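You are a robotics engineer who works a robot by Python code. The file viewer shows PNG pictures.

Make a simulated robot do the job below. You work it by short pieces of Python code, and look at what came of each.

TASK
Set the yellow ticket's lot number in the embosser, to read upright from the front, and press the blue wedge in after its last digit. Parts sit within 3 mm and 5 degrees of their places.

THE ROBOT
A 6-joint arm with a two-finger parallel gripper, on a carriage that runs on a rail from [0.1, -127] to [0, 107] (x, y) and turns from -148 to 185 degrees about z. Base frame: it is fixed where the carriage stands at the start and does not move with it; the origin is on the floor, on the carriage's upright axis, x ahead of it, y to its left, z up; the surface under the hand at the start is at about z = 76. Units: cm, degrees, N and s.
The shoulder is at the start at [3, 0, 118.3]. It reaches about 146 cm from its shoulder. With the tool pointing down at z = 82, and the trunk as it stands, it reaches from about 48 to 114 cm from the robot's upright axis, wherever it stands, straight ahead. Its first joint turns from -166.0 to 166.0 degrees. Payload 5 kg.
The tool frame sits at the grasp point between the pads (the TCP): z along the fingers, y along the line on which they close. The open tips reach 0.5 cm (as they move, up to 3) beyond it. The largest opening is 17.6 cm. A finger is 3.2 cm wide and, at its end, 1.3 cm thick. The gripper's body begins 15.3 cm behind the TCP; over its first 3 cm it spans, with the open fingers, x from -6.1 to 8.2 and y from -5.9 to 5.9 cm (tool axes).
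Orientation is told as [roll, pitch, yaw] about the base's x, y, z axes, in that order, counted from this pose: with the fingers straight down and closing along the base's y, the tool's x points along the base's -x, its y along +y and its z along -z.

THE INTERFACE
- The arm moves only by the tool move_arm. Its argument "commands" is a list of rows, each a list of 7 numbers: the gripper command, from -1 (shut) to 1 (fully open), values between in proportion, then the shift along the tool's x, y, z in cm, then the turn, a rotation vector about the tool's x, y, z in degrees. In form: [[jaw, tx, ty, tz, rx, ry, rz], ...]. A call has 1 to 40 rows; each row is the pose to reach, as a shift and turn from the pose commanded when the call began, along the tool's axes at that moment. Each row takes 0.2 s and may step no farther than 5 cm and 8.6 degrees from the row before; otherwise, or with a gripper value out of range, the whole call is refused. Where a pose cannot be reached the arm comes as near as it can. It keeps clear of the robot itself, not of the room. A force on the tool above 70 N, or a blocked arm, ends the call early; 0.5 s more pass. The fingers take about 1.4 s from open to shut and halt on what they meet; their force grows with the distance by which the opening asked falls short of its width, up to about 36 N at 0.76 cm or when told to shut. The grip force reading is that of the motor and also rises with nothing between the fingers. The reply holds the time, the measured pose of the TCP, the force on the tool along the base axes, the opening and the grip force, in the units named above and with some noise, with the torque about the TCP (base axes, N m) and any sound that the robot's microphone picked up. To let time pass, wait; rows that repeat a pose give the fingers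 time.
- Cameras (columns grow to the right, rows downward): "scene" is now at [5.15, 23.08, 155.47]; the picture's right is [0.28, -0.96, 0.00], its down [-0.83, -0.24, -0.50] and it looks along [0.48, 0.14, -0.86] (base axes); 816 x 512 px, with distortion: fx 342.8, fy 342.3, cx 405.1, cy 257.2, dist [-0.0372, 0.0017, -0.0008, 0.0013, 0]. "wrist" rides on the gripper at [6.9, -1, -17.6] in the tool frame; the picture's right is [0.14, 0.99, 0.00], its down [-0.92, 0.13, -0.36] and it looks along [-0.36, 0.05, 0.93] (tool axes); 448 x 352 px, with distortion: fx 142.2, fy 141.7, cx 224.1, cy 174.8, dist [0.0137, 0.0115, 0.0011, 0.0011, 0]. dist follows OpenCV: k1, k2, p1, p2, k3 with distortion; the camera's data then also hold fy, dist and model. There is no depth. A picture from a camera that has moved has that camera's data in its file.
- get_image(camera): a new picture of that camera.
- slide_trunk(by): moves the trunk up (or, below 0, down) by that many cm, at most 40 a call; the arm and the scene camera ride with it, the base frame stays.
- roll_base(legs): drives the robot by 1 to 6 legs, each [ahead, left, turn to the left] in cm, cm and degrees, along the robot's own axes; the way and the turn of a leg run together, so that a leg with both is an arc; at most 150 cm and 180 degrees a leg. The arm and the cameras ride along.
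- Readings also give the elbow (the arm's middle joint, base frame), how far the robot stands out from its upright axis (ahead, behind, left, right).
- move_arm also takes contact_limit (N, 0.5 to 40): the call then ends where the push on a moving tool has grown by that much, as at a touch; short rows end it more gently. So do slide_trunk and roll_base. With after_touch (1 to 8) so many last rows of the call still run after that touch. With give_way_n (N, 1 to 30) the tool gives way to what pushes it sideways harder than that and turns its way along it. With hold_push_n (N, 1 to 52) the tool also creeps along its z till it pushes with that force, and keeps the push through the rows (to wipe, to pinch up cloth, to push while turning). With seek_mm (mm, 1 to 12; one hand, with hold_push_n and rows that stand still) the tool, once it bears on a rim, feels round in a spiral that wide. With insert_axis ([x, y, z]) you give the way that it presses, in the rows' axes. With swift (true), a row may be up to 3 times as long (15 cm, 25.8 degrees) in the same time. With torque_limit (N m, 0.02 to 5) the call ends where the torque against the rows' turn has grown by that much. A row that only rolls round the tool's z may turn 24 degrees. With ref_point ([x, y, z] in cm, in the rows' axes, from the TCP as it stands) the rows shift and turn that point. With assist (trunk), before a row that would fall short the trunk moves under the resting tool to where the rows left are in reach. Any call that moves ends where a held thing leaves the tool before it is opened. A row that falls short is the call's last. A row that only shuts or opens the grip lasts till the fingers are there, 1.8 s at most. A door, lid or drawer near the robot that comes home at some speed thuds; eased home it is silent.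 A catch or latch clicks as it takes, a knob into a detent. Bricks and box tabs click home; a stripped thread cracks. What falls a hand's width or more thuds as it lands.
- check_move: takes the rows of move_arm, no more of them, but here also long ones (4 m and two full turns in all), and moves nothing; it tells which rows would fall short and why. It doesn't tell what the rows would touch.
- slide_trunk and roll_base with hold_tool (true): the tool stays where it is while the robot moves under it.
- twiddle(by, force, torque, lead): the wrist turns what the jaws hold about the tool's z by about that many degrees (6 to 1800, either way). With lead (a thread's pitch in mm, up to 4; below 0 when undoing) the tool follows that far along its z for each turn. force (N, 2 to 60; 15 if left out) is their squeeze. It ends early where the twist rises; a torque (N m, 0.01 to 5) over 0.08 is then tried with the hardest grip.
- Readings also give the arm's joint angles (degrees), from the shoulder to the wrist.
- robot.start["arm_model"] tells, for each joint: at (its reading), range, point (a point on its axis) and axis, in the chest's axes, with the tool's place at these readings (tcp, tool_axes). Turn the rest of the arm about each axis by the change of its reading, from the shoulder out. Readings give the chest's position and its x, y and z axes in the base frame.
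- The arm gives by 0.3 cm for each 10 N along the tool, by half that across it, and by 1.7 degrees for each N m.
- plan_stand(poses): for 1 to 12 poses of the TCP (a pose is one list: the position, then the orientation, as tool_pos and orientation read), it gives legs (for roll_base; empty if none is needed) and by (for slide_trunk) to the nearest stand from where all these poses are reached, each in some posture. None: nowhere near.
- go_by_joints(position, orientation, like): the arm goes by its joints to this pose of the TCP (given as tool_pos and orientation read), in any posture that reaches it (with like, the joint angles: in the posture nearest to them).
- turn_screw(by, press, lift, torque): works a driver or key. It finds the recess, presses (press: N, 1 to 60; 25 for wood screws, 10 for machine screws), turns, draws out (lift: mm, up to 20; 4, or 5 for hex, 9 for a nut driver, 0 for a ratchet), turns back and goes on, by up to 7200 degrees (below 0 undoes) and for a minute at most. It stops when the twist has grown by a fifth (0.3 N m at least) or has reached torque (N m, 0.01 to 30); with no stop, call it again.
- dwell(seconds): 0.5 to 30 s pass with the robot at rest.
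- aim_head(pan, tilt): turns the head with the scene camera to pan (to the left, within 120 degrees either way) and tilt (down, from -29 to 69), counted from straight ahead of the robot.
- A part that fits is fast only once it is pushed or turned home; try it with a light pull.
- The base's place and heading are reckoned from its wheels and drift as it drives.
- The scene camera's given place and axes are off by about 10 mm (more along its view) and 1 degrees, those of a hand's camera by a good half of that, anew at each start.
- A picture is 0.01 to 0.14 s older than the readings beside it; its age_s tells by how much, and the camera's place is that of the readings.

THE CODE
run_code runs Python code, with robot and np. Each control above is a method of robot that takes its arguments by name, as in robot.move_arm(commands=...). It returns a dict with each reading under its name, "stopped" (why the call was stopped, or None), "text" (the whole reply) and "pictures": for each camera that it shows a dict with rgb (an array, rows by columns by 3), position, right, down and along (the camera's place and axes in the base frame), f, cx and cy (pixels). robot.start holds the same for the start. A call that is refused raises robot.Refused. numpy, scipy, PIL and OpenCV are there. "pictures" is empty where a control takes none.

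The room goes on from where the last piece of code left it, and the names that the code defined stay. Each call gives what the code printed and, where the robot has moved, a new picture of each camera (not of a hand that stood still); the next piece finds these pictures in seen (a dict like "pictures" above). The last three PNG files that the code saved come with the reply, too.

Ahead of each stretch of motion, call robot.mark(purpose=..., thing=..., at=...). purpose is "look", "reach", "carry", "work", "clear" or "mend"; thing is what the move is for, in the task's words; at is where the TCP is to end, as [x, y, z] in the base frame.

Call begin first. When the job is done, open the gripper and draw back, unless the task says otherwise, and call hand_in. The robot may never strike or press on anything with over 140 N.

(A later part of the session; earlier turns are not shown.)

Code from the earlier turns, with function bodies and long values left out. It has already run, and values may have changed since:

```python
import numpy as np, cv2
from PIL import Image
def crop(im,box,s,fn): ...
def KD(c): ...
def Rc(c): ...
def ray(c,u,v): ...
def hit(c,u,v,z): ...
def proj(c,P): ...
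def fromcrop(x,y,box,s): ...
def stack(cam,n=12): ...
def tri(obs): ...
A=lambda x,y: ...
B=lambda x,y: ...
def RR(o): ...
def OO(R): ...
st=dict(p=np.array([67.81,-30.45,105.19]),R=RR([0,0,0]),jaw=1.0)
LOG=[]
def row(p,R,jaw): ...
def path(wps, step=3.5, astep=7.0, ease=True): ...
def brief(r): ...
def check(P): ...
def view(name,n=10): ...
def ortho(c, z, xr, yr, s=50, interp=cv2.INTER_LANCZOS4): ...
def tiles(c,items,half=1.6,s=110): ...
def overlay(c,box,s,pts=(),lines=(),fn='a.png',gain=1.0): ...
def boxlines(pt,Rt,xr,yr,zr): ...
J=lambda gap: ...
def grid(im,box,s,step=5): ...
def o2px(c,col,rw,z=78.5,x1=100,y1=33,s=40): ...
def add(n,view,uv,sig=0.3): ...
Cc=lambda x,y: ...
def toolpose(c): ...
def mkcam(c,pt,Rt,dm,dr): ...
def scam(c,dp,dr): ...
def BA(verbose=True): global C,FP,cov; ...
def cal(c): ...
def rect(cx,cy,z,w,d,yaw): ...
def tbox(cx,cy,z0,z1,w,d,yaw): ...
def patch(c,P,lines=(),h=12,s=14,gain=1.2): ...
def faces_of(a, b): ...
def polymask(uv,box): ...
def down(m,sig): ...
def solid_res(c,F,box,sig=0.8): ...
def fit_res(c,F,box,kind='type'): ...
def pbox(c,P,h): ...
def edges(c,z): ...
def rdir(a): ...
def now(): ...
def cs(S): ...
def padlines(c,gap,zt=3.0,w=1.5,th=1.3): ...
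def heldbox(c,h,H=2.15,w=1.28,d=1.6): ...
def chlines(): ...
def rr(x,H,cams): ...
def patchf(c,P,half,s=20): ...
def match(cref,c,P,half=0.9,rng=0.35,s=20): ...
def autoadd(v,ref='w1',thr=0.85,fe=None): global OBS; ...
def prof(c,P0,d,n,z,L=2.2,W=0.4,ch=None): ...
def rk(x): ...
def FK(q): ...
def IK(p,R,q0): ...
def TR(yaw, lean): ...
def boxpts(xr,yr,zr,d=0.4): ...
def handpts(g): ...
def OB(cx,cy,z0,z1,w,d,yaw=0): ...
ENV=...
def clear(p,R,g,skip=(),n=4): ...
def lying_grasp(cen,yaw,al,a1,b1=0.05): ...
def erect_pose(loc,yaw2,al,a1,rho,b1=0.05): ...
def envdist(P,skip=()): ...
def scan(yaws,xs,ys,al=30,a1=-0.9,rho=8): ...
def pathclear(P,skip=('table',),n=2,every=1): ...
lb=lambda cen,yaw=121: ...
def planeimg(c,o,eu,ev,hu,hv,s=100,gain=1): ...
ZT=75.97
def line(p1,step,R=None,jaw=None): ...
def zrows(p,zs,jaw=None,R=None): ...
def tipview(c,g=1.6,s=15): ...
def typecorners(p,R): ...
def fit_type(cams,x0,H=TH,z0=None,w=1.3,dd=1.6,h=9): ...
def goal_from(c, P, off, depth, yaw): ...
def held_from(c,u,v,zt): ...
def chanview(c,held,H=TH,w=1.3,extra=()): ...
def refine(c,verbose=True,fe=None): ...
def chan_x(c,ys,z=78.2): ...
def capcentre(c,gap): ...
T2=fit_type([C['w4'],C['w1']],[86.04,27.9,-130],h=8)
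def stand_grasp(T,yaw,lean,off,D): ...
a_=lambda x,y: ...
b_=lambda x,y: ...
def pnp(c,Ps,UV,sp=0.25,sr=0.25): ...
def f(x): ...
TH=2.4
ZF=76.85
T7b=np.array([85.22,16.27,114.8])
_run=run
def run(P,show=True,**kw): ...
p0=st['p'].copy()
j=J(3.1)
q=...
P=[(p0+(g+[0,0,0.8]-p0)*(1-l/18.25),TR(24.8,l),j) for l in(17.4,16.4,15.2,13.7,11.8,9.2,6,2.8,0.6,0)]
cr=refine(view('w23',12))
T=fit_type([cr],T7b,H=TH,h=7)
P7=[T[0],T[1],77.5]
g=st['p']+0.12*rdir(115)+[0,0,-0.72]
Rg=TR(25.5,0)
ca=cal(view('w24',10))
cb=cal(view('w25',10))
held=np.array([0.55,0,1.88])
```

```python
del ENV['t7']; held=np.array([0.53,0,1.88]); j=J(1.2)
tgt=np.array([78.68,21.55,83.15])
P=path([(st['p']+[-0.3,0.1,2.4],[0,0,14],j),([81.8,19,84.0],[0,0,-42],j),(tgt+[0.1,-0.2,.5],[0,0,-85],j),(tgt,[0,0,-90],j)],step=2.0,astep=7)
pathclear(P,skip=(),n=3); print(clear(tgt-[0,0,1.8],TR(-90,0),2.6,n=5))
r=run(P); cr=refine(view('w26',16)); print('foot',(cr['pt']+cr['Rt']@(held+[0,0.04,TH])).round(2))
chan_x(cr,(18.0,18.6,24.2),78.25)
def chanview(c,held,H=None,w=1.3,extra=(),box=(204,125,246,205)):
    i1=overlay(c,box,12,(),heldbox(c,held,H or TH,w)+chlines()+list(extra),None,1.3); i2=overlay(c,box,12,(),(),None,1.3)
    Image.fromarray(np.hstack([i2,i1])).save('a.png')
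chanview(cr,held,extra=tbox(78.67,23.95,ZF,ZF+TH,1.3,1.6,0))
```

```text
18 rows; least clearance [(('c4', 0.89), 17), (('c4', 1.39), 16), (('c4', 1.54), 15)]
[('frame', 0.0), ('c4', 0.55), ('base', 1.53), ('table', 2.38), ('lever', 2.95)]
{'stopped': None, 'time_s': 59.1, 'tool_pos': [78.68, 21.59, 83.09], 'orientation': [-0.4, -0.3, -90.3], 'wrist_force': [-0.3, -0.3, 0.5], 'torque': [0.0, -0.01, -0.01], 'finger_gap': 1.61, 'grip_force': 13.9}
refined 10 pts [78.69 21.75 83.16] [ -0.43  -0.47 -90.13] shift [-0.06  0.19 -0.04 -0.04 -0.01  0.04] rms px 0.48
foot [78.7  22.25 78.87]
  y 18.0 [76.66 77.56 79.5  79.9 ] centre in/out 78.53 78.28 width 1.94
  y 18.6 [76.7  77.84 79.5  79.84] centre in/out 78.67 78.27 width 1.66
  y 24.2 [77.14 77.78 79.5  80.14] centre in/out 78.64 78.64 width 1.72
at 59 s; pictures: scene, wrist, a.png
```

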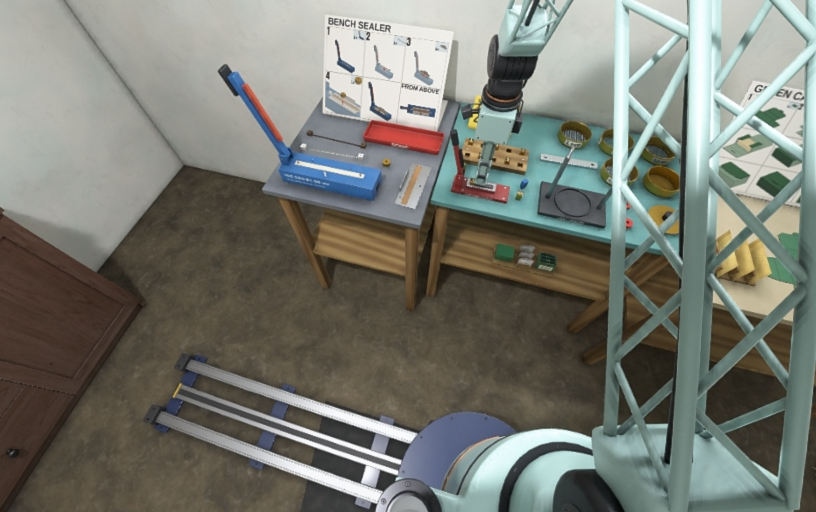

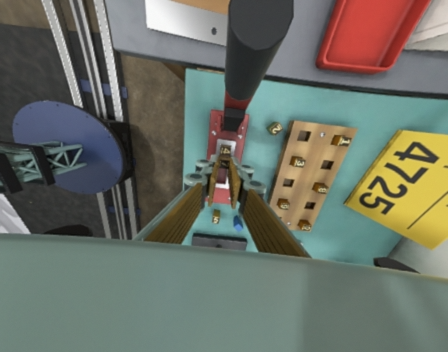

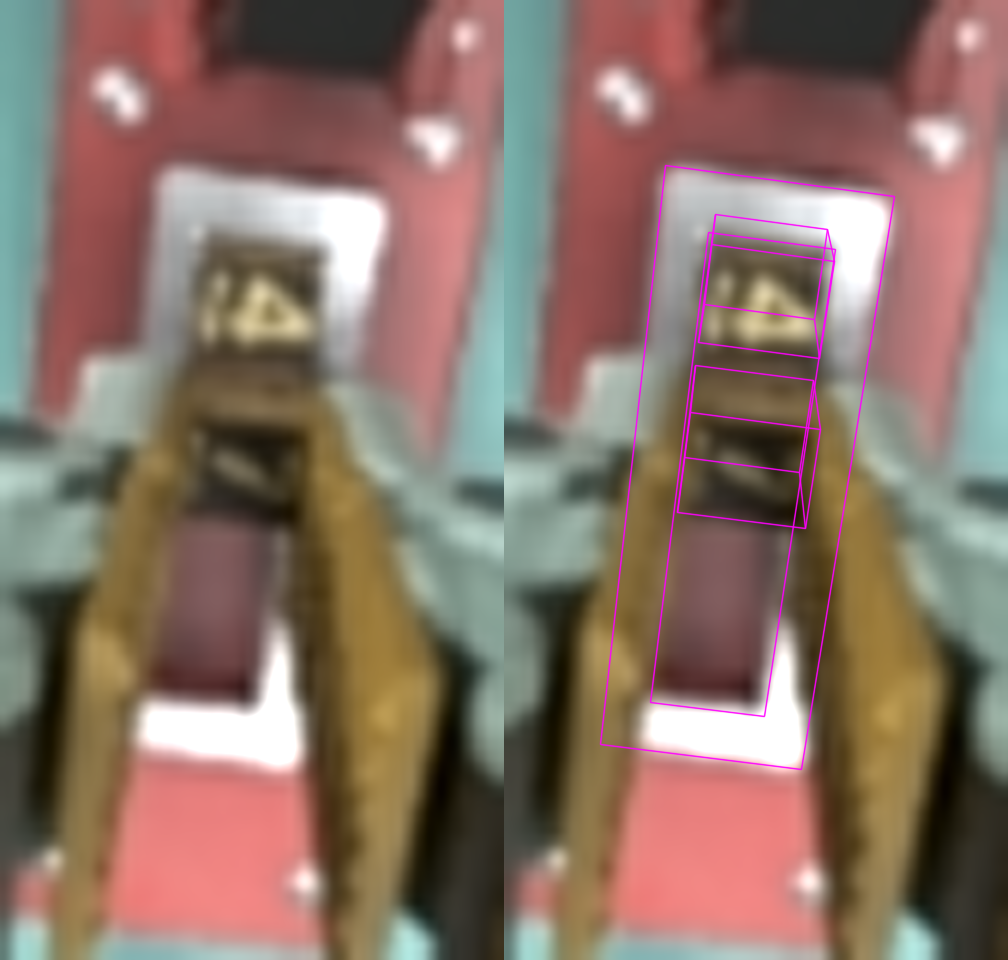

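```python
p=st['p']+[-0.03,-0.1,0]
r=run(zrows(p,[82.85,82.65,82.5,82.35,82.15,81.95,81.75,81.6,81.5,81.4,81.3,81.2,81.1]),contact_limit=3.5)
cr=refine(view('w27',10)); print('foot',(cr['pt']+cr['Rt']@(held+[0,0,TH])).round(2))
if r['tool_pos'][2]<81.7:
    robot.mark(purpose="clear",thing="type 7",at=[78.7,21.5,83.5])
    r=run([(st['p']+[0,0,0.05],st['R'],J(2.6))]*2)
    cr=refine(view('w28',12))
chanview(cr,held,extra=tbox(78.67,23.95,ZF,ZF+TH,1.3,1.6,0)+tbox(78.67,22.15,ZF,ZF+TH,1.3,1.6,0))
```

```text
STOP stopped in row 5: the force on the tool changed by as much as was asked; the commanded pose now lies on the row's line, as far along as the tool got
{'stopped': "stopped in row 5: the force on the tool changed by as much as was asked; the commanded pose now lies on the row's line, as far along as the tool got", 'time_s': 60.6, 'tool_pos': [78.68, 21.67, 82.46], 'orientation': [-0.2, -0.1, -90.1], 'wrist_force': [0.4, 0.1, 0.4], 'torque': [-0.01, -0.05, -0.02], 'finger_gap': 1.61, 'grip_force': 13.4}
refined 12 pts [78.68 21.68 82.47] [ -0.1   -0.37 -90.03] shift [-0.2   0.06  0.03 -0.04 -0.03  0.07] rms px 0.47
foot [78.67 22.19 78.19]
at 61 s; pictures: scene, wrist, a.png
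```

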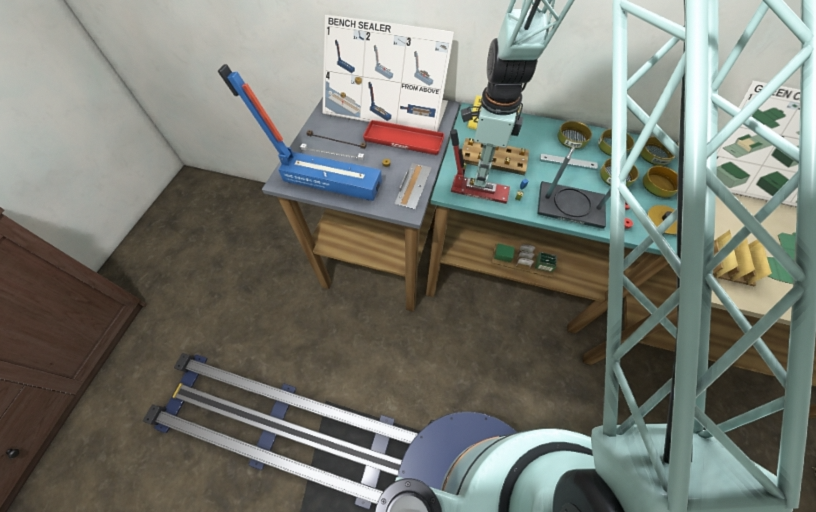

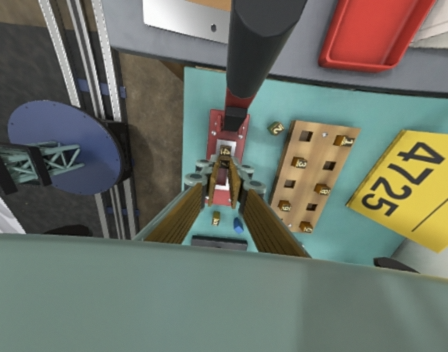

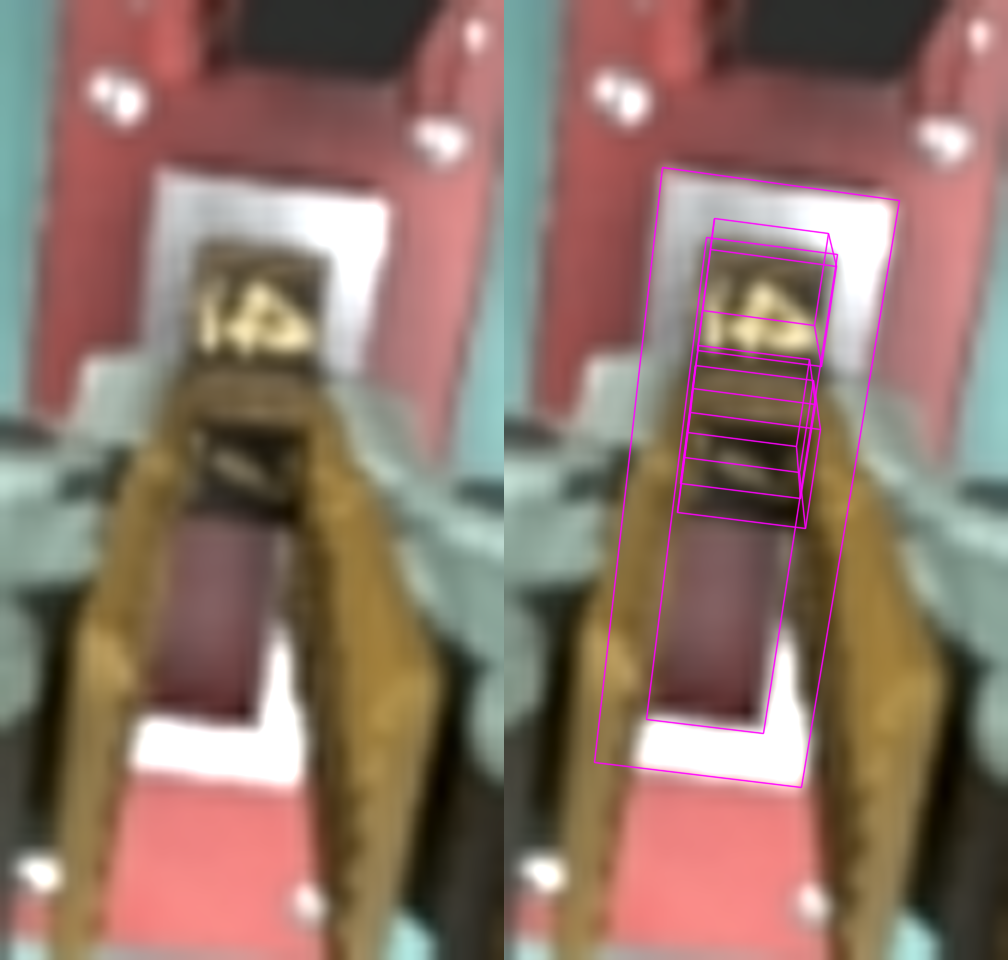

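```python
print(st['p']); chan_x(cr,(24.0,24.3),78.25)
p=st['p']+[-0.04,-0.25,0]
r=run(zrows(p,[82.5,82.42,82.3,82.15,81.95,81.75,81.6,81.5,81.4,81.3,81.2,81.1]),contact_limit=3.5)
cr=refine(view('w27',10)); print('foot',(cr['pt']+cr['Rt']@(held+[0,0,TH])).round(2))
if r['tool_pos'][2]<81.7:
    robot.mark(purpose="clear",thing="type 7",at=[78.7,21.3,83.5])
    r=run([(st['p']+[0,0,0.05],st['R'],J(2.6))]*2)
    cr=refine(view('w28',12))
chanview(cr,held,extra=tbox(78.67,23.95,ZF,ZF+TH,1.3,1.6,0)+tbox(78.67,21.95,ZF,ZF+TH,1.3,1.6,0))
```

```text
[78.65 21.45 82.46]
  y 24.0 [77.12 77.72 79.54 80.14] centre in/out 78.63 78.63 width 1.82
  y 24.3 [77.12 77.74 79.54 80.14] centre in/out 78.64 78.63 width 1.8
STOP stopped in row 7: the force on the tool changed by as much as was asked; the commanded pose now lies on the row's line, as far along as the tool got
{'stopped': "stopped in row 7: the force on the tool changed by as much as was asked; the commanded pose now lies on the row's line, as far along as the tool got", 'time_s': 62.5, 'tool_pos': [78.67, 21.25, 82.02], 'orientation': [-0.2, -0.1, -90.1], 'wrist_force': [0.0, 0.1, -0.3], 'torque': [0.01, -0.04, 0.0], 'finger_gap': 1.61, 'grip_force': 13.4}
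refined 13 pts [78.65 21.44 82.02] [-5.000e-02 -3.700e-01 -9.002e+01] shift [-0.09  0.08  0.07 -0.06 -0.06  0.02] rms px 0.5
foot [78.65 21.94 77.73]
at 63 s; pictures: scene, wrist, a.png
```

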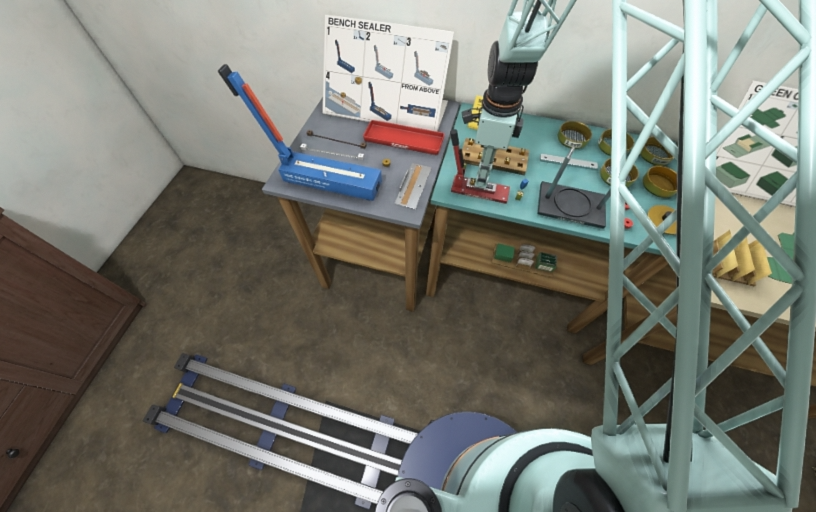

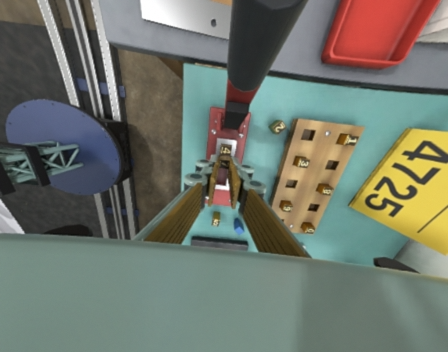

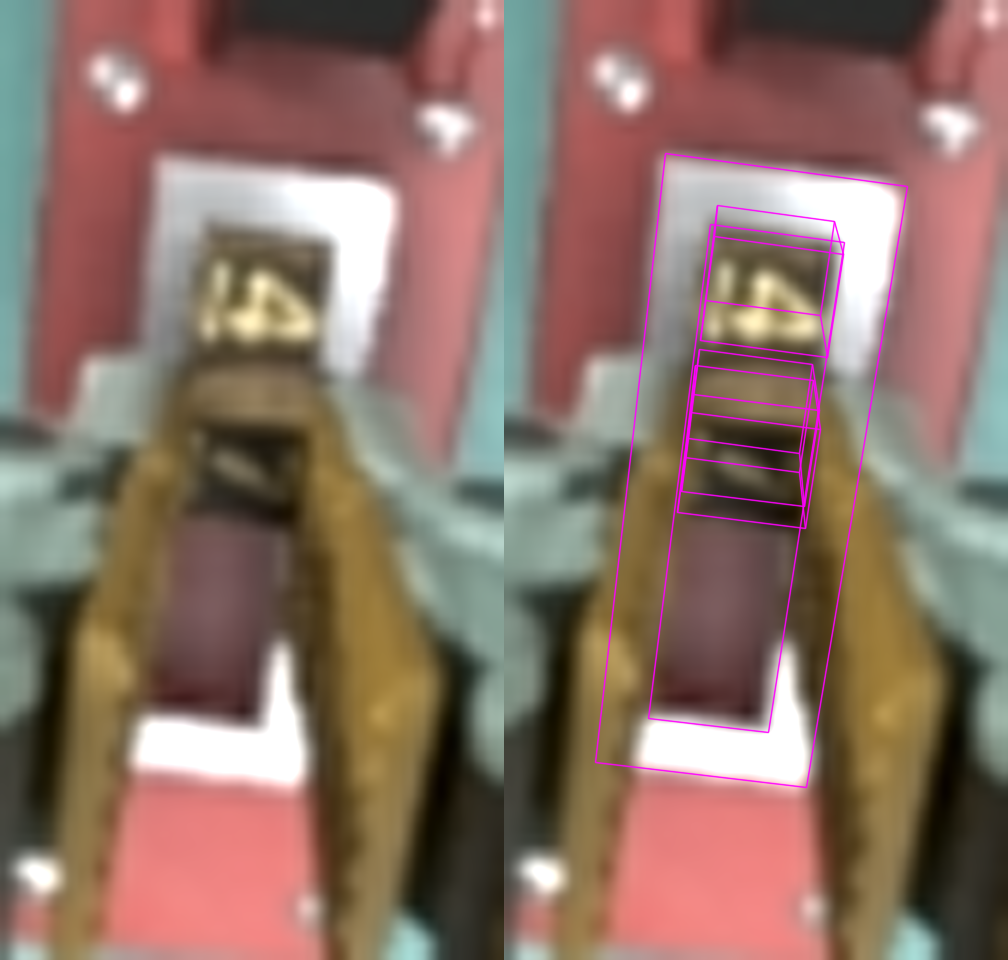

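```python
print(st['p'])
p=st['p']+[-0.06,0,0]
r=run(zrows(p,[81.95,81.85,81.72,81.6,81.5,81.4,81.3,81.2,81.1]),contact_limit=4.5)
cr=refine(view('w27',10)); print('foot',(cr['pt']+cr['Rt']@(held+[0,0,TH])).round(2))
if r['tool_pos'][2]<81.7:
    robot.mark(purpose="clear",thing="type 7",at=[78.7,21.3,83.5])
    r=run([(st['p']+[0,0,0.05],st['R'],J(2.6))]*2)
    cr=refine(view('w28',12))
chanview(cr,held,extra=tbox(78.67,23.95,ZF,ZF+TH,1.3,1.6,0)+tbox(78.67,21.95,ZF,ZF+TH,1.3,1.6,0))
```

```text
[78.61 21.2  82.02]
STOP stopped in row 3: the force on the tool changed by as much as was asked; the commanded pose now lies on the row's line, as far along as the tool got
{'stopped': "stopped in row 3: the force on the tool changed by as much as was asked; the commanded pose now lies on the row's line, as far along as the tool got", 'time_s': 63.6, 'tool_pos': [78.63, 21.25, 81.98], 'orientation': [0.3, -0.3, -90.2], 'wrist_force': [3.5, -0.2, -1.3], 'torque': [0.05, -0.19, -0.05], 'finger_gap': 1.61, 'grip_force': 13.8}
refined 13 pts [78.63 21.42 81.97] [  0.23  -0.37 -90.06] shift [-0.13  0.17 -0.12  0.04 -0.02  0.01] rms px 0.45
foot [78.64 21.92 77.69]
at 64 s; pictures: scene, wrist, a.png
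```

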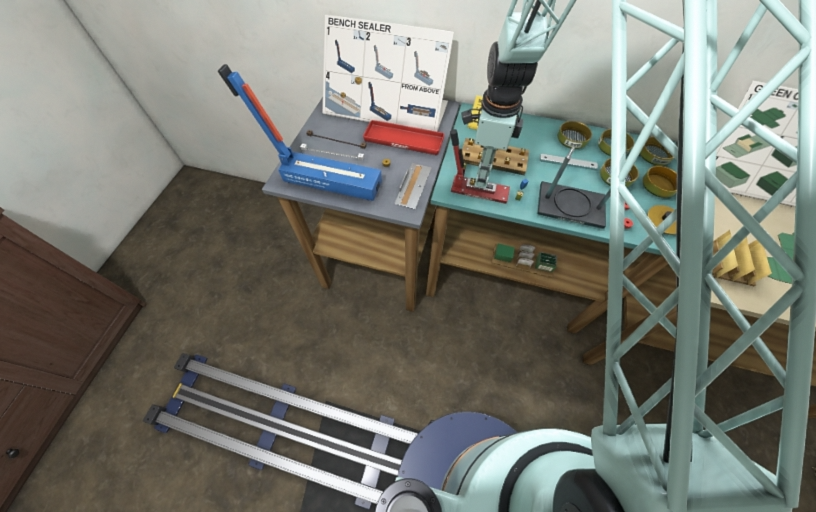

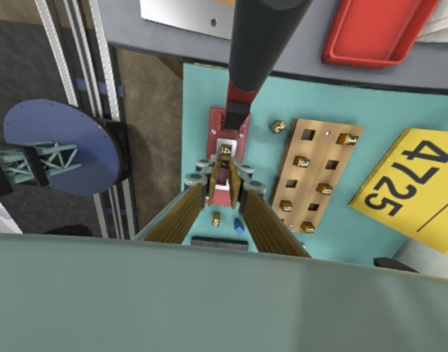

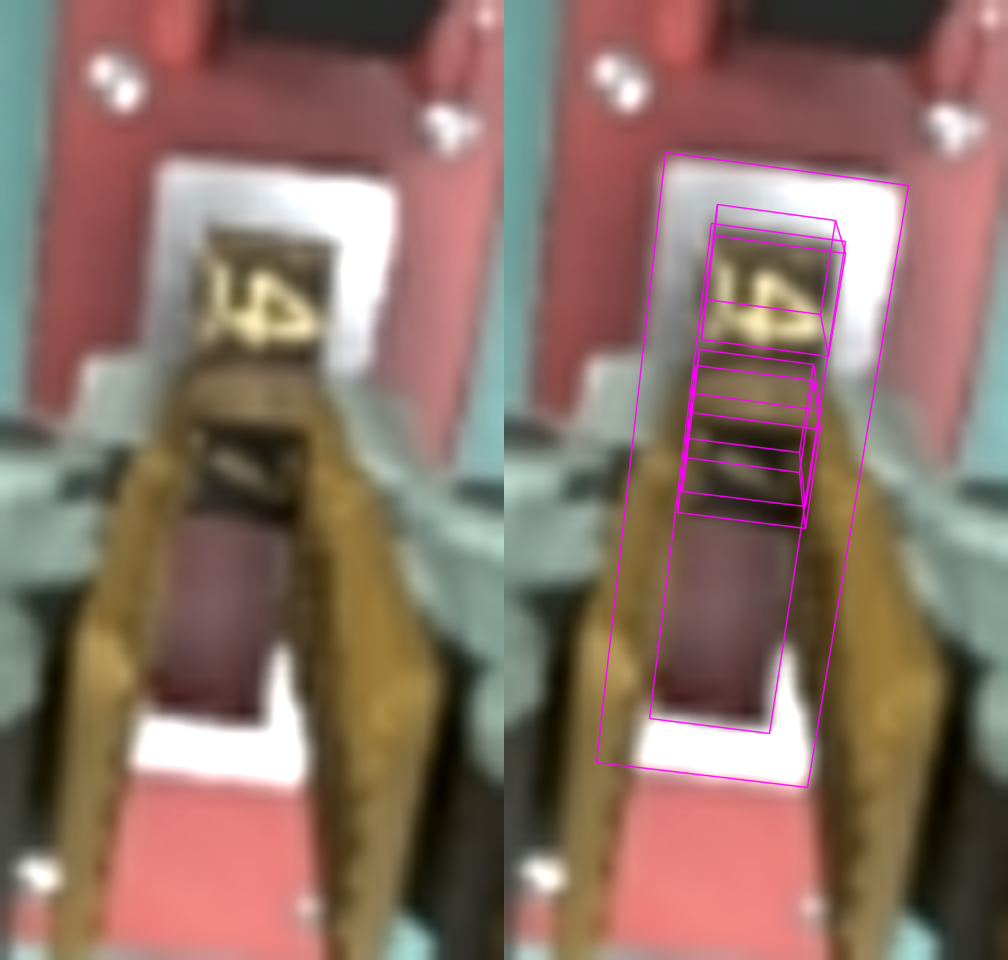

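```python
print(st['p'])
p=st['p']+[0.11,0,0]
r=run(zrows(p,[81.98,81.9,81.8,81.7,81.6,81.5,81.4,81.3,81.2,81.1]),contact_limit=5)
cr=refine(view('w27',10)); print('foot',(cr['pt']+cr['Rt']@(held+[0,0,TH])).round(2))
if r['tool_pos'][2]<81.7:
    robot.mark(purpose="clear",thing="type 7",at=[78.7,21.3,83.5])
    r=run([(st['p']+[0,0,0.05],st['R'],J(2.6))]*2)
    cr=refine(view('w28',12))
chanview(cr,held,extra=tbox(78.67,23.95,ZF,ZF+TH,1.3,1.6,0)+tbox(78.67,21.95,ZF,ZF+TH,1.3,1.6,0))
```

```text
[78.55 21.2  81.98]
STOP stopped in row 9: the force on the tool changed by as much as was asked; the commanded pose now lies on the row's line, as far along as the tool got
{'stopped': "stopped in row 9: the force on the tool changed by as much as was asked; the commanded pose now lies on the row's line, as far along as the tool got", 'time_s': 65.8, 'tool_pos': [78.7, 21.4, 81.46], 'orientation': [-0.1, -0.2, -90.2], 'wrist_force': [1.4, 0.1, 0.5], 'torque': [0.03, -0.08, -0.01], 'finger_gap': 1.61, 'grip_force': 13.6}
refined 14 pts [78.63 21.44 81.57] [ -0.15  -0.45 -90.12] shift [-0.07  0.13 -0.01  0.    0.01 -0.03] rms px 0.54
foot [78.62 21.93 77.29]
{'stopped': None, 'time_s': 66.7, 'tool_pos': [78.7, 21.39, 81.46], 'orientation': [0.0, 0.1, -90.2], 'wrist_force': [0.0, -0.1, -0.2], 'torque': [-0.02, 0.02, 0.0], 'finger_gap': 2.64, 'grip_force': 0.1}
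refined 13 pts [78.63 21.41 81.57] [-4.000e-02  1.000e-02 -9.007e+01] shift [-0.25  0.12  0.19 -0.07 -0.05  0.05] rms px 0.5
at 67 s; pictures: scene, wrist, a.png
```

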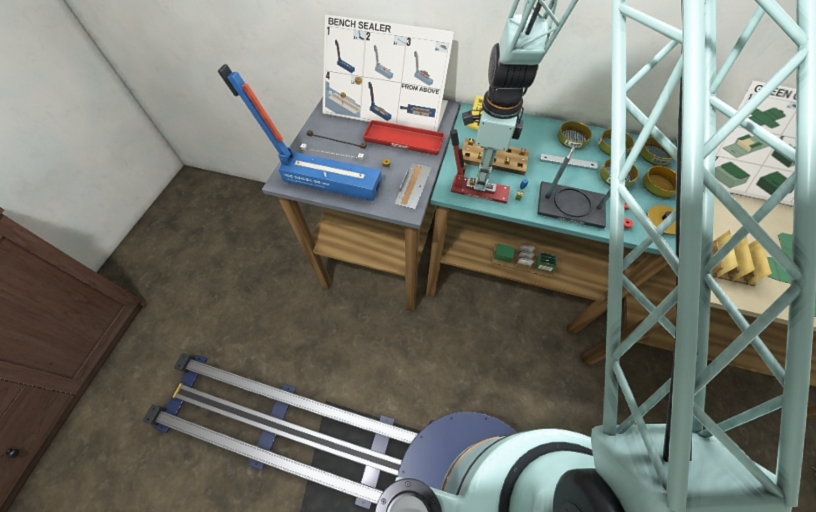

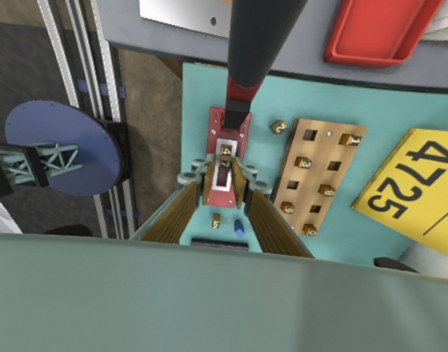

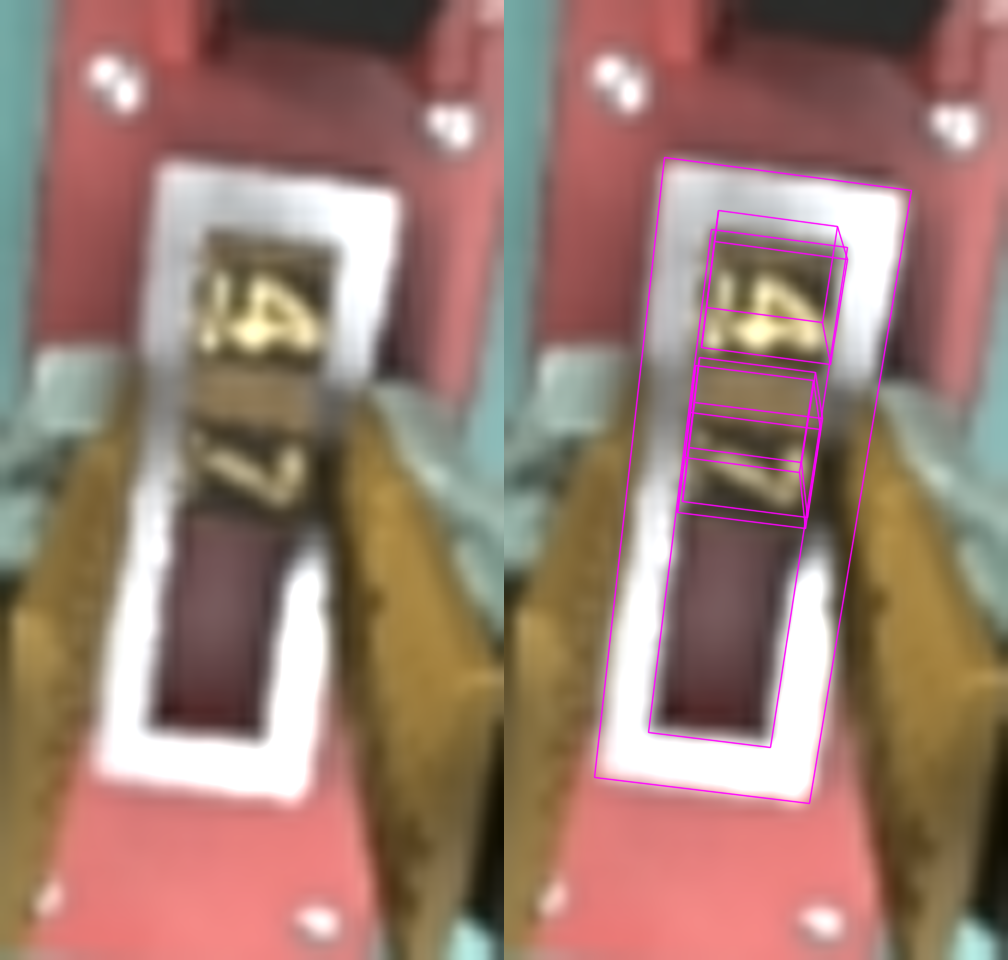

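```python
ENV['c7']=OB(78.67,21.92,70,79.3,1.3,1.6); ENV['lever']=OB(78.67,31.3,88,96.0,2.4,2.0)
g,Rg=stand_grasp(T2,-39.8,0,0.55,1.15); j=J(2.8)
print(g,clear(g,Rg,2.6,n=5))
P=path([(st['p']+[0.1,0,2.0],[0,0,-89],J(2.6)),([83.8,23.8,83.9],[0,0,-62],j),(g+[0,-0.1,2.6],[0,0,-42],j),(g+[0,0,1.7],OO(Rg),j)],step=2.0,astep=6.5)
pathclear(P,skip=(),n=4)
robot.mark(purpose="reach",thing="type 2",at=g.round(2).tolist())
r=run(P); cr=refine(view('w29',12)); print(st['p'])
def typeview(cr,T0,gap):
    T=fit_type([cr],T0,H=TH,h=7); rel=cr['Rt'].T@(np.array([T[0],T[1],ZT+TH])-cr['pt']); print(T.round(2),'in tool',rel.round(2))
    Pq=[T[0],T[1],77.5]
    Image.fromarray(np.hstack([patch(cr,Pq,h=18,s=15,gain=1.3),patch(cr,Pq,tbox(T[0],T[1],ZT,ZT+TH,1.3,1.6,T[2])+padlines(cr,gap),h=18,s=15,gain=1.3)])).save('a.png')
    return T,rel
T,rel=typeview(cr,T2,2.8)
```

```text
[85.62590685 28.31020832 80.22      ] [('rack', 0.3), ('t2', 0.5), ('hinge', 1.22), ('table', 1.25), ('base', 1.33)]
11 rows; least clearance [(('c7', 0.82), 0), (('t2', 0.86), 10), (('hinge', 1.05), 8), (('hinge', 1.05), 9)]
{'stopped': None, 'time_s': 69.3, 'tool_pos': [85.56, 28.21, 81.93], 'orientation': [-0.2, 0.1, -40.2], 'wrist_force': [-1.3, 0.0, 0.2], 'torque': [0.01, -0.04, 0.03], 'finger_gap': 2.74, 'grip_force': 0.0}
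refined 8 pts [85.48 28.4  81.94] [ -0.29   0.   -39.94] shift [-0.2   0.24 -0.01  0.02 -0.01 -0.03] rms px 0.4
[85.62590685 28.31020832 81.92      ]
[  85.97   28.02 -131.42] in tool [-0.62  0.03  3.57]
at 69 s; pictures: scene, wrist, a.png
```

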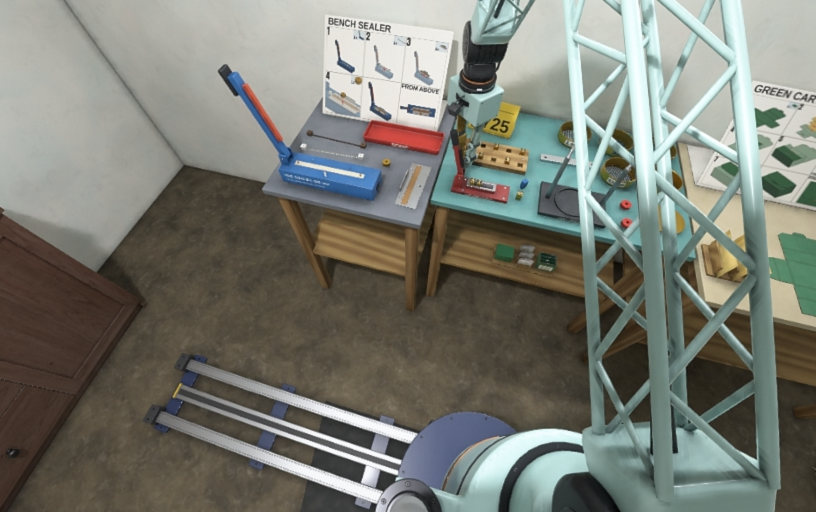

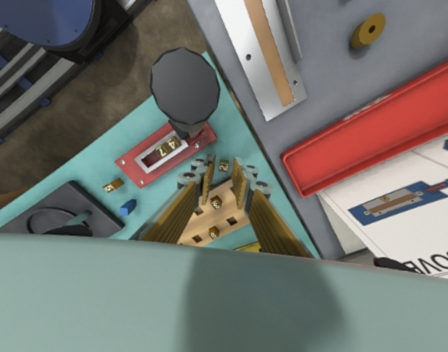

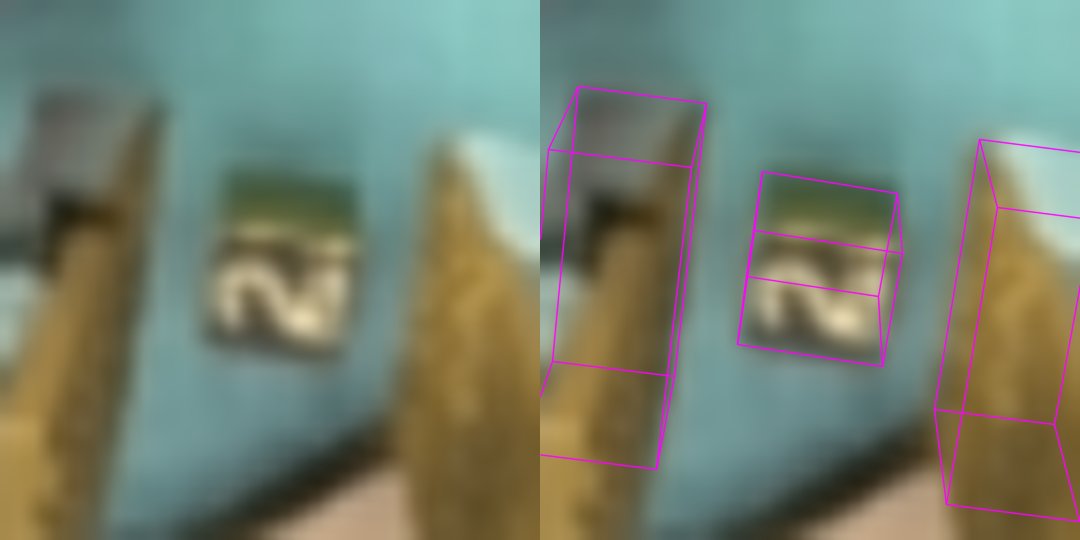

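```python
def pick(rel,off,yaw,name,at,depth=1.15):
    g=st['p']+st['R']@np.array([rel[0]-off,rel[1],0]); g[2]=ZT+TH-depth+3.0+0.03; Rg=TR(yaw,0); z0=st['p'][2]
    r=run([(g+[0,0,1.05],Rg,J(2.6)),(g+[0,0,.5],Rg,J(2.5)),(g+[0,0,.15],Rg,J(2.4)),(g,Rg,J(2.4))],contact_limit=4)
    if r['stopped']: return
    r=run([(g,Rg,J(1.2))]*2); ca=cal(view('g'+name,10))
    robot.mark(purpose="carry",thing="type "+name,at=at)
    r=run(line(st['p']+[0,0,0.6],0.3)); cb=cal(view('l'+name,10))
    Image.fromarray(np.hstack([tipview(ca,1.4,10),tipview(cb,1.4,10),overlay(cb,(206,143,242,183),10,(),heldbox(cb,np.array([off,0,3-depth]),TH,1.3),None,1.4)])).save('a.png')
pick(rel,-0.55,-40.5,'2',[78.68,19.5,81.4])
```

```text
{'stopped': None, 'time_s': 70.5, 'tool_pos': [85.69, 28.3, 80.35], 'orientation': [-0.4, 0.2, -40.6], 'wrist_force': [1.2, -0.4, 0.4], 'torque': [0.0, -0.02, 0.0], 'finger_gap': 2.35, 'grip_force': 0.2}
{'stopped': None, 'time_s': 71.3, 'tool_pos': [85.68, 28.3, 80.34], 'orientation': [-0.4, 0.2, -40.6], 'wrist_force': [0.3, 0.4, -0.3], 'torque': [-0.02, 0.01, 0.03], 'finger_gap': 1.58, 'grip_force': 13.6}
{'stopped': None, 'time_s': 72.0, 'tool_pos': [85.69, 28.27, 80.82], 'orientation': [-0.4, 0.1, -40.6], 'wrist_force': [-0.3, -0.3, 0.1], 'torque': [0.02, -0.03, -0.02], 'finger_gap': 1.58, 'grip_force': 13.2}
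at 72 s; pictures: scene, wrist, a.png
```

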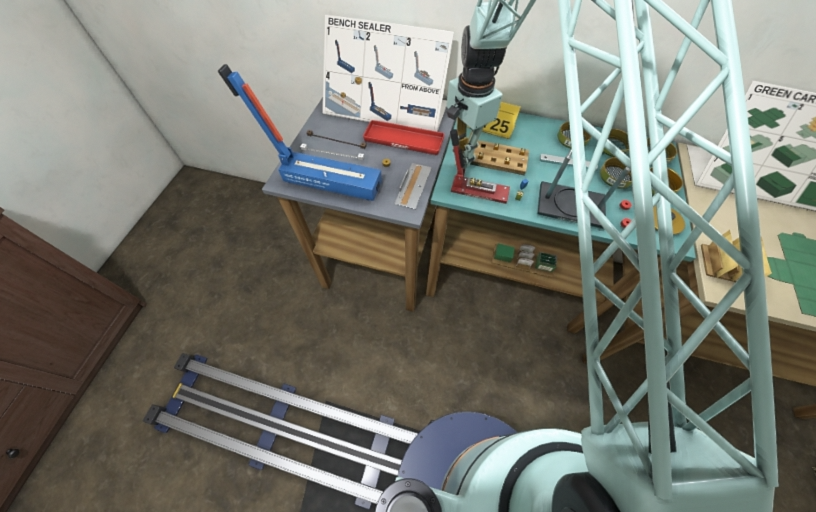

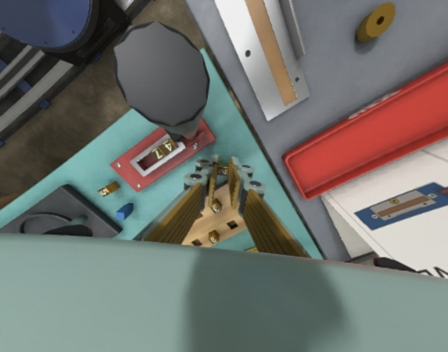

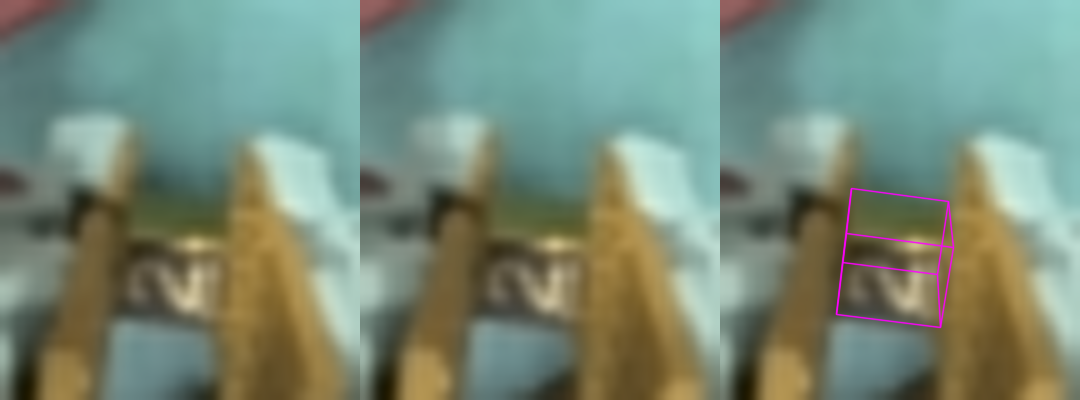

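```python
del ENV['t2']; held=np.array([-0.55,0,1.9]); j=J(1.2)
tgt=np.array([78.70,19.45,83.1])
P=path([(st['p']+[0,-0.7,2.4],[0,0,-34],j),([84.0,22.5,84.0],[0,0,20],j),(tgt+[0.3,0,.6],[0,0,83],j),(tgt,[0,0,90],j)],step=2.0,astep=7.3)
pathclear(P,skip=(),n=3)
r=run(P); cr=refine(view('w30',16)); print('foot',(cr['pt']+cr['Rt']@(held+[0,0,TH])).round(2))
chan_x(cr,(17.2,17.9,18.1),78.25)
chanview(cr,held,extra=tbox(78.67,23.95,ZF,ZF+TH,1.3,1.6,0)+tbox(78.67,21.92,ZF,ZF+TH,1.3,1.6,0))
```

```text
20 rows; least clearance [(('c7', 0.86), 19), (('c7', 1.3), 18), (('c7', 1.44), 17)]
{'stopped': None, 'time_s': 76.5, 'tool_pos': [78.65, 19.51, 83.12], 'orientation': [0.2, 0.2, 89.8], 'wrist_force': [0.2, 0.1, -0.6], 'torque': [-0.05, -0.05, 0.0], 'finger_gap': 1.58, 'grip_force': 13.9}
refined 19 pts [78.58 19.44 83.18] [-5.000e-02 -2.000e-02  8.994e+01] shift [-0.13 -0.14 -0.04  0.03  0.01 -0.06] rms px 0.25
foot [78.58 19.99 78.88]
  y 17.2 [77.2  77.84 79.52 80.2 ] centre in/out 78.68 78.7 width 1.68
  y 17.9 [77.14 77.86 79.48 80.18] centre in/out 78.67 78.66 width 1.62
  y 18.1 [77.14 77.86 79.48 80.16] centre in/out 78.67 78.65 width 1.62
at 76 s; pictures: scene, wrist, a.png
```

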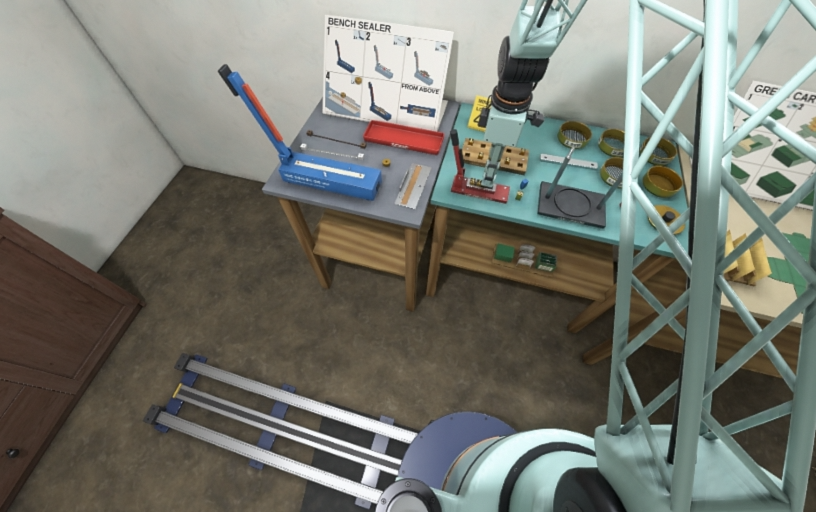

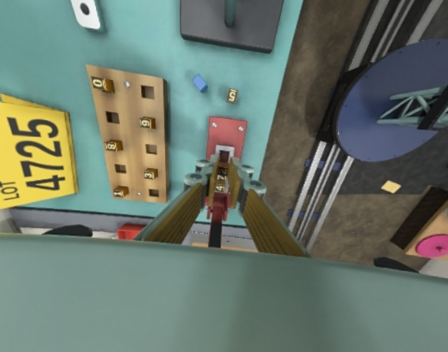

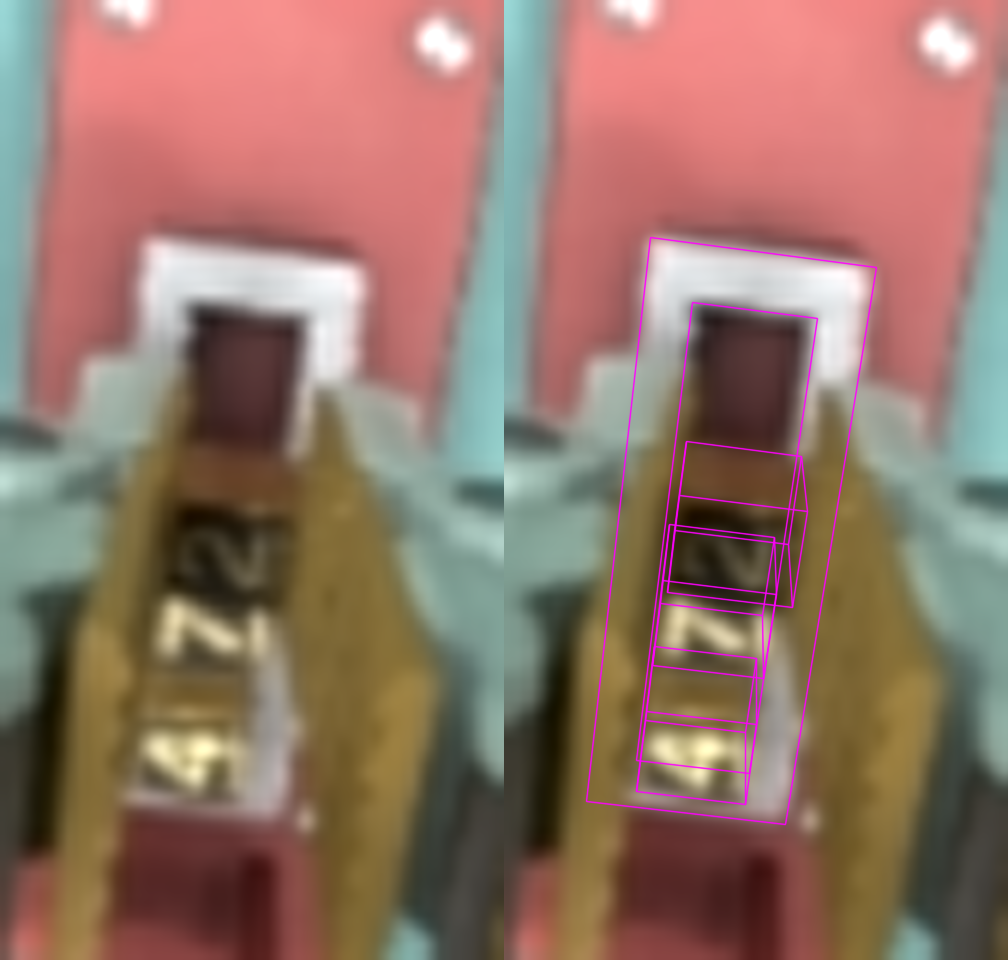

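```python
def insert(dx,dy,name,held,extra=(),lim=5):
    global cr
    p=st['p']+[dx,dy,0]
    r=run(zrows(p,[82.85,82.65,82.5,82.35,82.15,81.95,81.75,81.6,81.5,81.4,81.3,81.2,81.1]),contact_limit=lim)
    cr=refine(view('i'+name,10)); print('foot',(cr['pt']+cr['Rt']@(held+[0,0,TH])).round(2))
    if r['tool_pos'][2]<81.7:
        robot.mark(purpose="clear",thing="type "+name,at=(st['p']+[0,0,0.2]).round(2).tolist())
        r=run([(st['p']+[0,0,0.05],st['R'],J(2.5))]*2)
        cr=refine(view('o'+name,12))
    chanview(cr,held,extra=extra)
insert(0.06,0,'2',held,tbox(78.67,21.92,ZF,ZF+TH,1.3,1.6,0))
```

```text
STOP stopped in row 13: the force on the tool changed by as much as was asked; the commanded pose now lies on the row's line, as far along as the tool got
{'stopped': "stopped in row 13: the force on the tool changed by as much as was asked; the commanded pose now lies on the row's line, as far along as the tool got", 'time_s': 79.5, 'tool_pos': [78.72, 19.47, 81.57], 'orientation': [0.2, 0.3, 89.7], 'wrist_force': [-0.4, 0.0, 0.1], 'torque': [-0.03, 0.03, -0.01], 'finger_gap': 1.58, 'grip_force': 13.8}
refined 18 pts [78.66 19.41 81.45] [-2.000e-02  1.100e-01  8.985e+01] shift [-0.03 -0.11 -0.02  0.04 -0.03  0.01] rms px 0.28
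foot [78.66 19.95 77.15]
{'stopped': None, 'time_s': 80.4, 'tool_pos': [78.72, 19.47, 81.59], 'orientation': [0.1, 0.2, 89.7], 'wrist_force': [-0.4, 0.4, 0.8], 'torque': [0.01, -0.01, 0.01], 'finger_gap': 2.52, 'grip_force': 0.0}
refined 19 pts [78.65 19.41 81.49] [-2.000e-02  9.000e-02  8.987e+01] shift [-0.04 -0.11 -0.    0.05  0.01  0.04] rms px 0.33
at 80 s; pictures: scene, wrist, a.png
```

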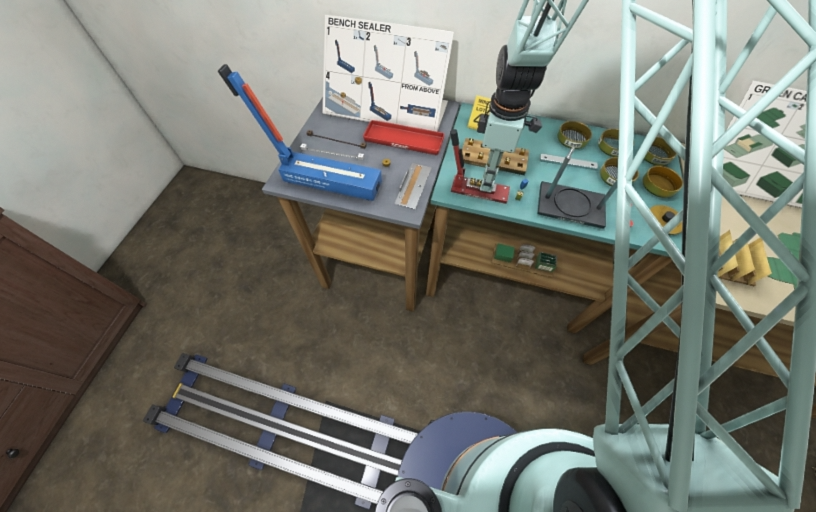

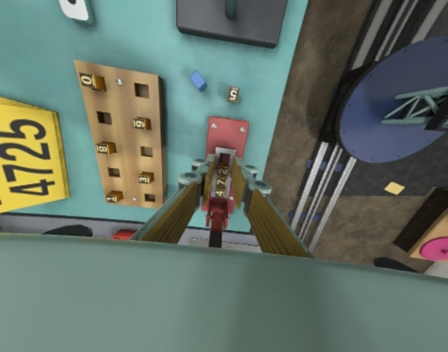

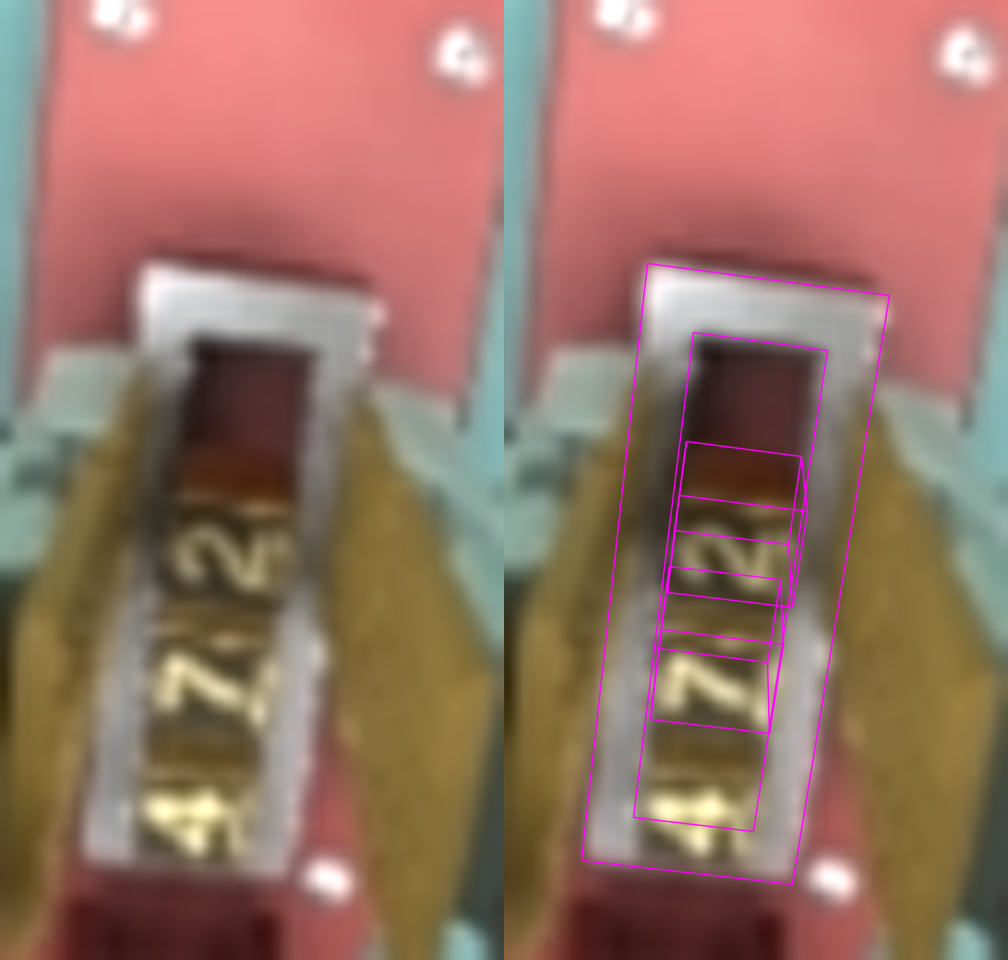

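```python
def push_row(y_start,y_end,name):
    global cr
    z=st['p'][2]+0.12; x=78.74; R=st['R']; y0=st['p'][1]
    robot.mark(purpose="work",thing="row of types, pushed together",at=[x,y_end,round(z,2)])
    P=[(np.array([x,y0+(y_start-y0)*t,z]),R,st['jaw']) for t in(0.35,0.75,1.0)]+[(np.array([x,y_start,z]),R,J(0.3))]
    r=run(P)
    ys=list(np.arange(y_start+0.25,y_end-0.35,0.25)); ys+=list(np.arange(ys[-1]+0.12,y_end+0.45,0.12))
    r=run([(np.array([x,y,z]),R,J(0.3)) for y in ys],contact_limit=4)
    cr=refine(view('p'+name,10))
push_row(17.45,19.1,'2')
overlay(cr,(204,125,246,215),11,(),chlines(),'a.png',1.3)
```

```text
{'stopped': None, 'time_s': 82.0, 'tool_pos': [78.66, 17.35, 81.65], 'orientation': [0.3, 0.1, 89.7], 'wrist_force': [0.4, 0.2, 0.5], 'torque': [-0.03, 0.01, 0.02], 'finger_gap': 0.02, 'grip_force': 25.1}
STOP stopped in row 8: the force on the tool changed by as much as was asked; the commanded pose now lies on the row's line, as far along as the tool got
{'stopped': "stopped in row 8: the force on the tool changed by as much as was asked; the commanded pose now lies on the row's line, as far along as the tool got", 'time_s': 84.2, 'tool_pos': [78.8, 18.81, 81.71], 'orientation': [0.3, 0.2, 89.7], 'wrist_force': [-0.2, -2.2, 0.8], 'torque': [-0.05, 0.0, -0.01], 'finger_gap': 0.02, 'grip_force': 24.6}
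refined 18 pts [78.71 18.7  81.69] [ 0.29  0.18 89.81] shift [-0.14 -0.06  0.11  0.01 -0.04  0.02] rms px 0.24
at 84 s; pictures: scene, wrist, a.png
```

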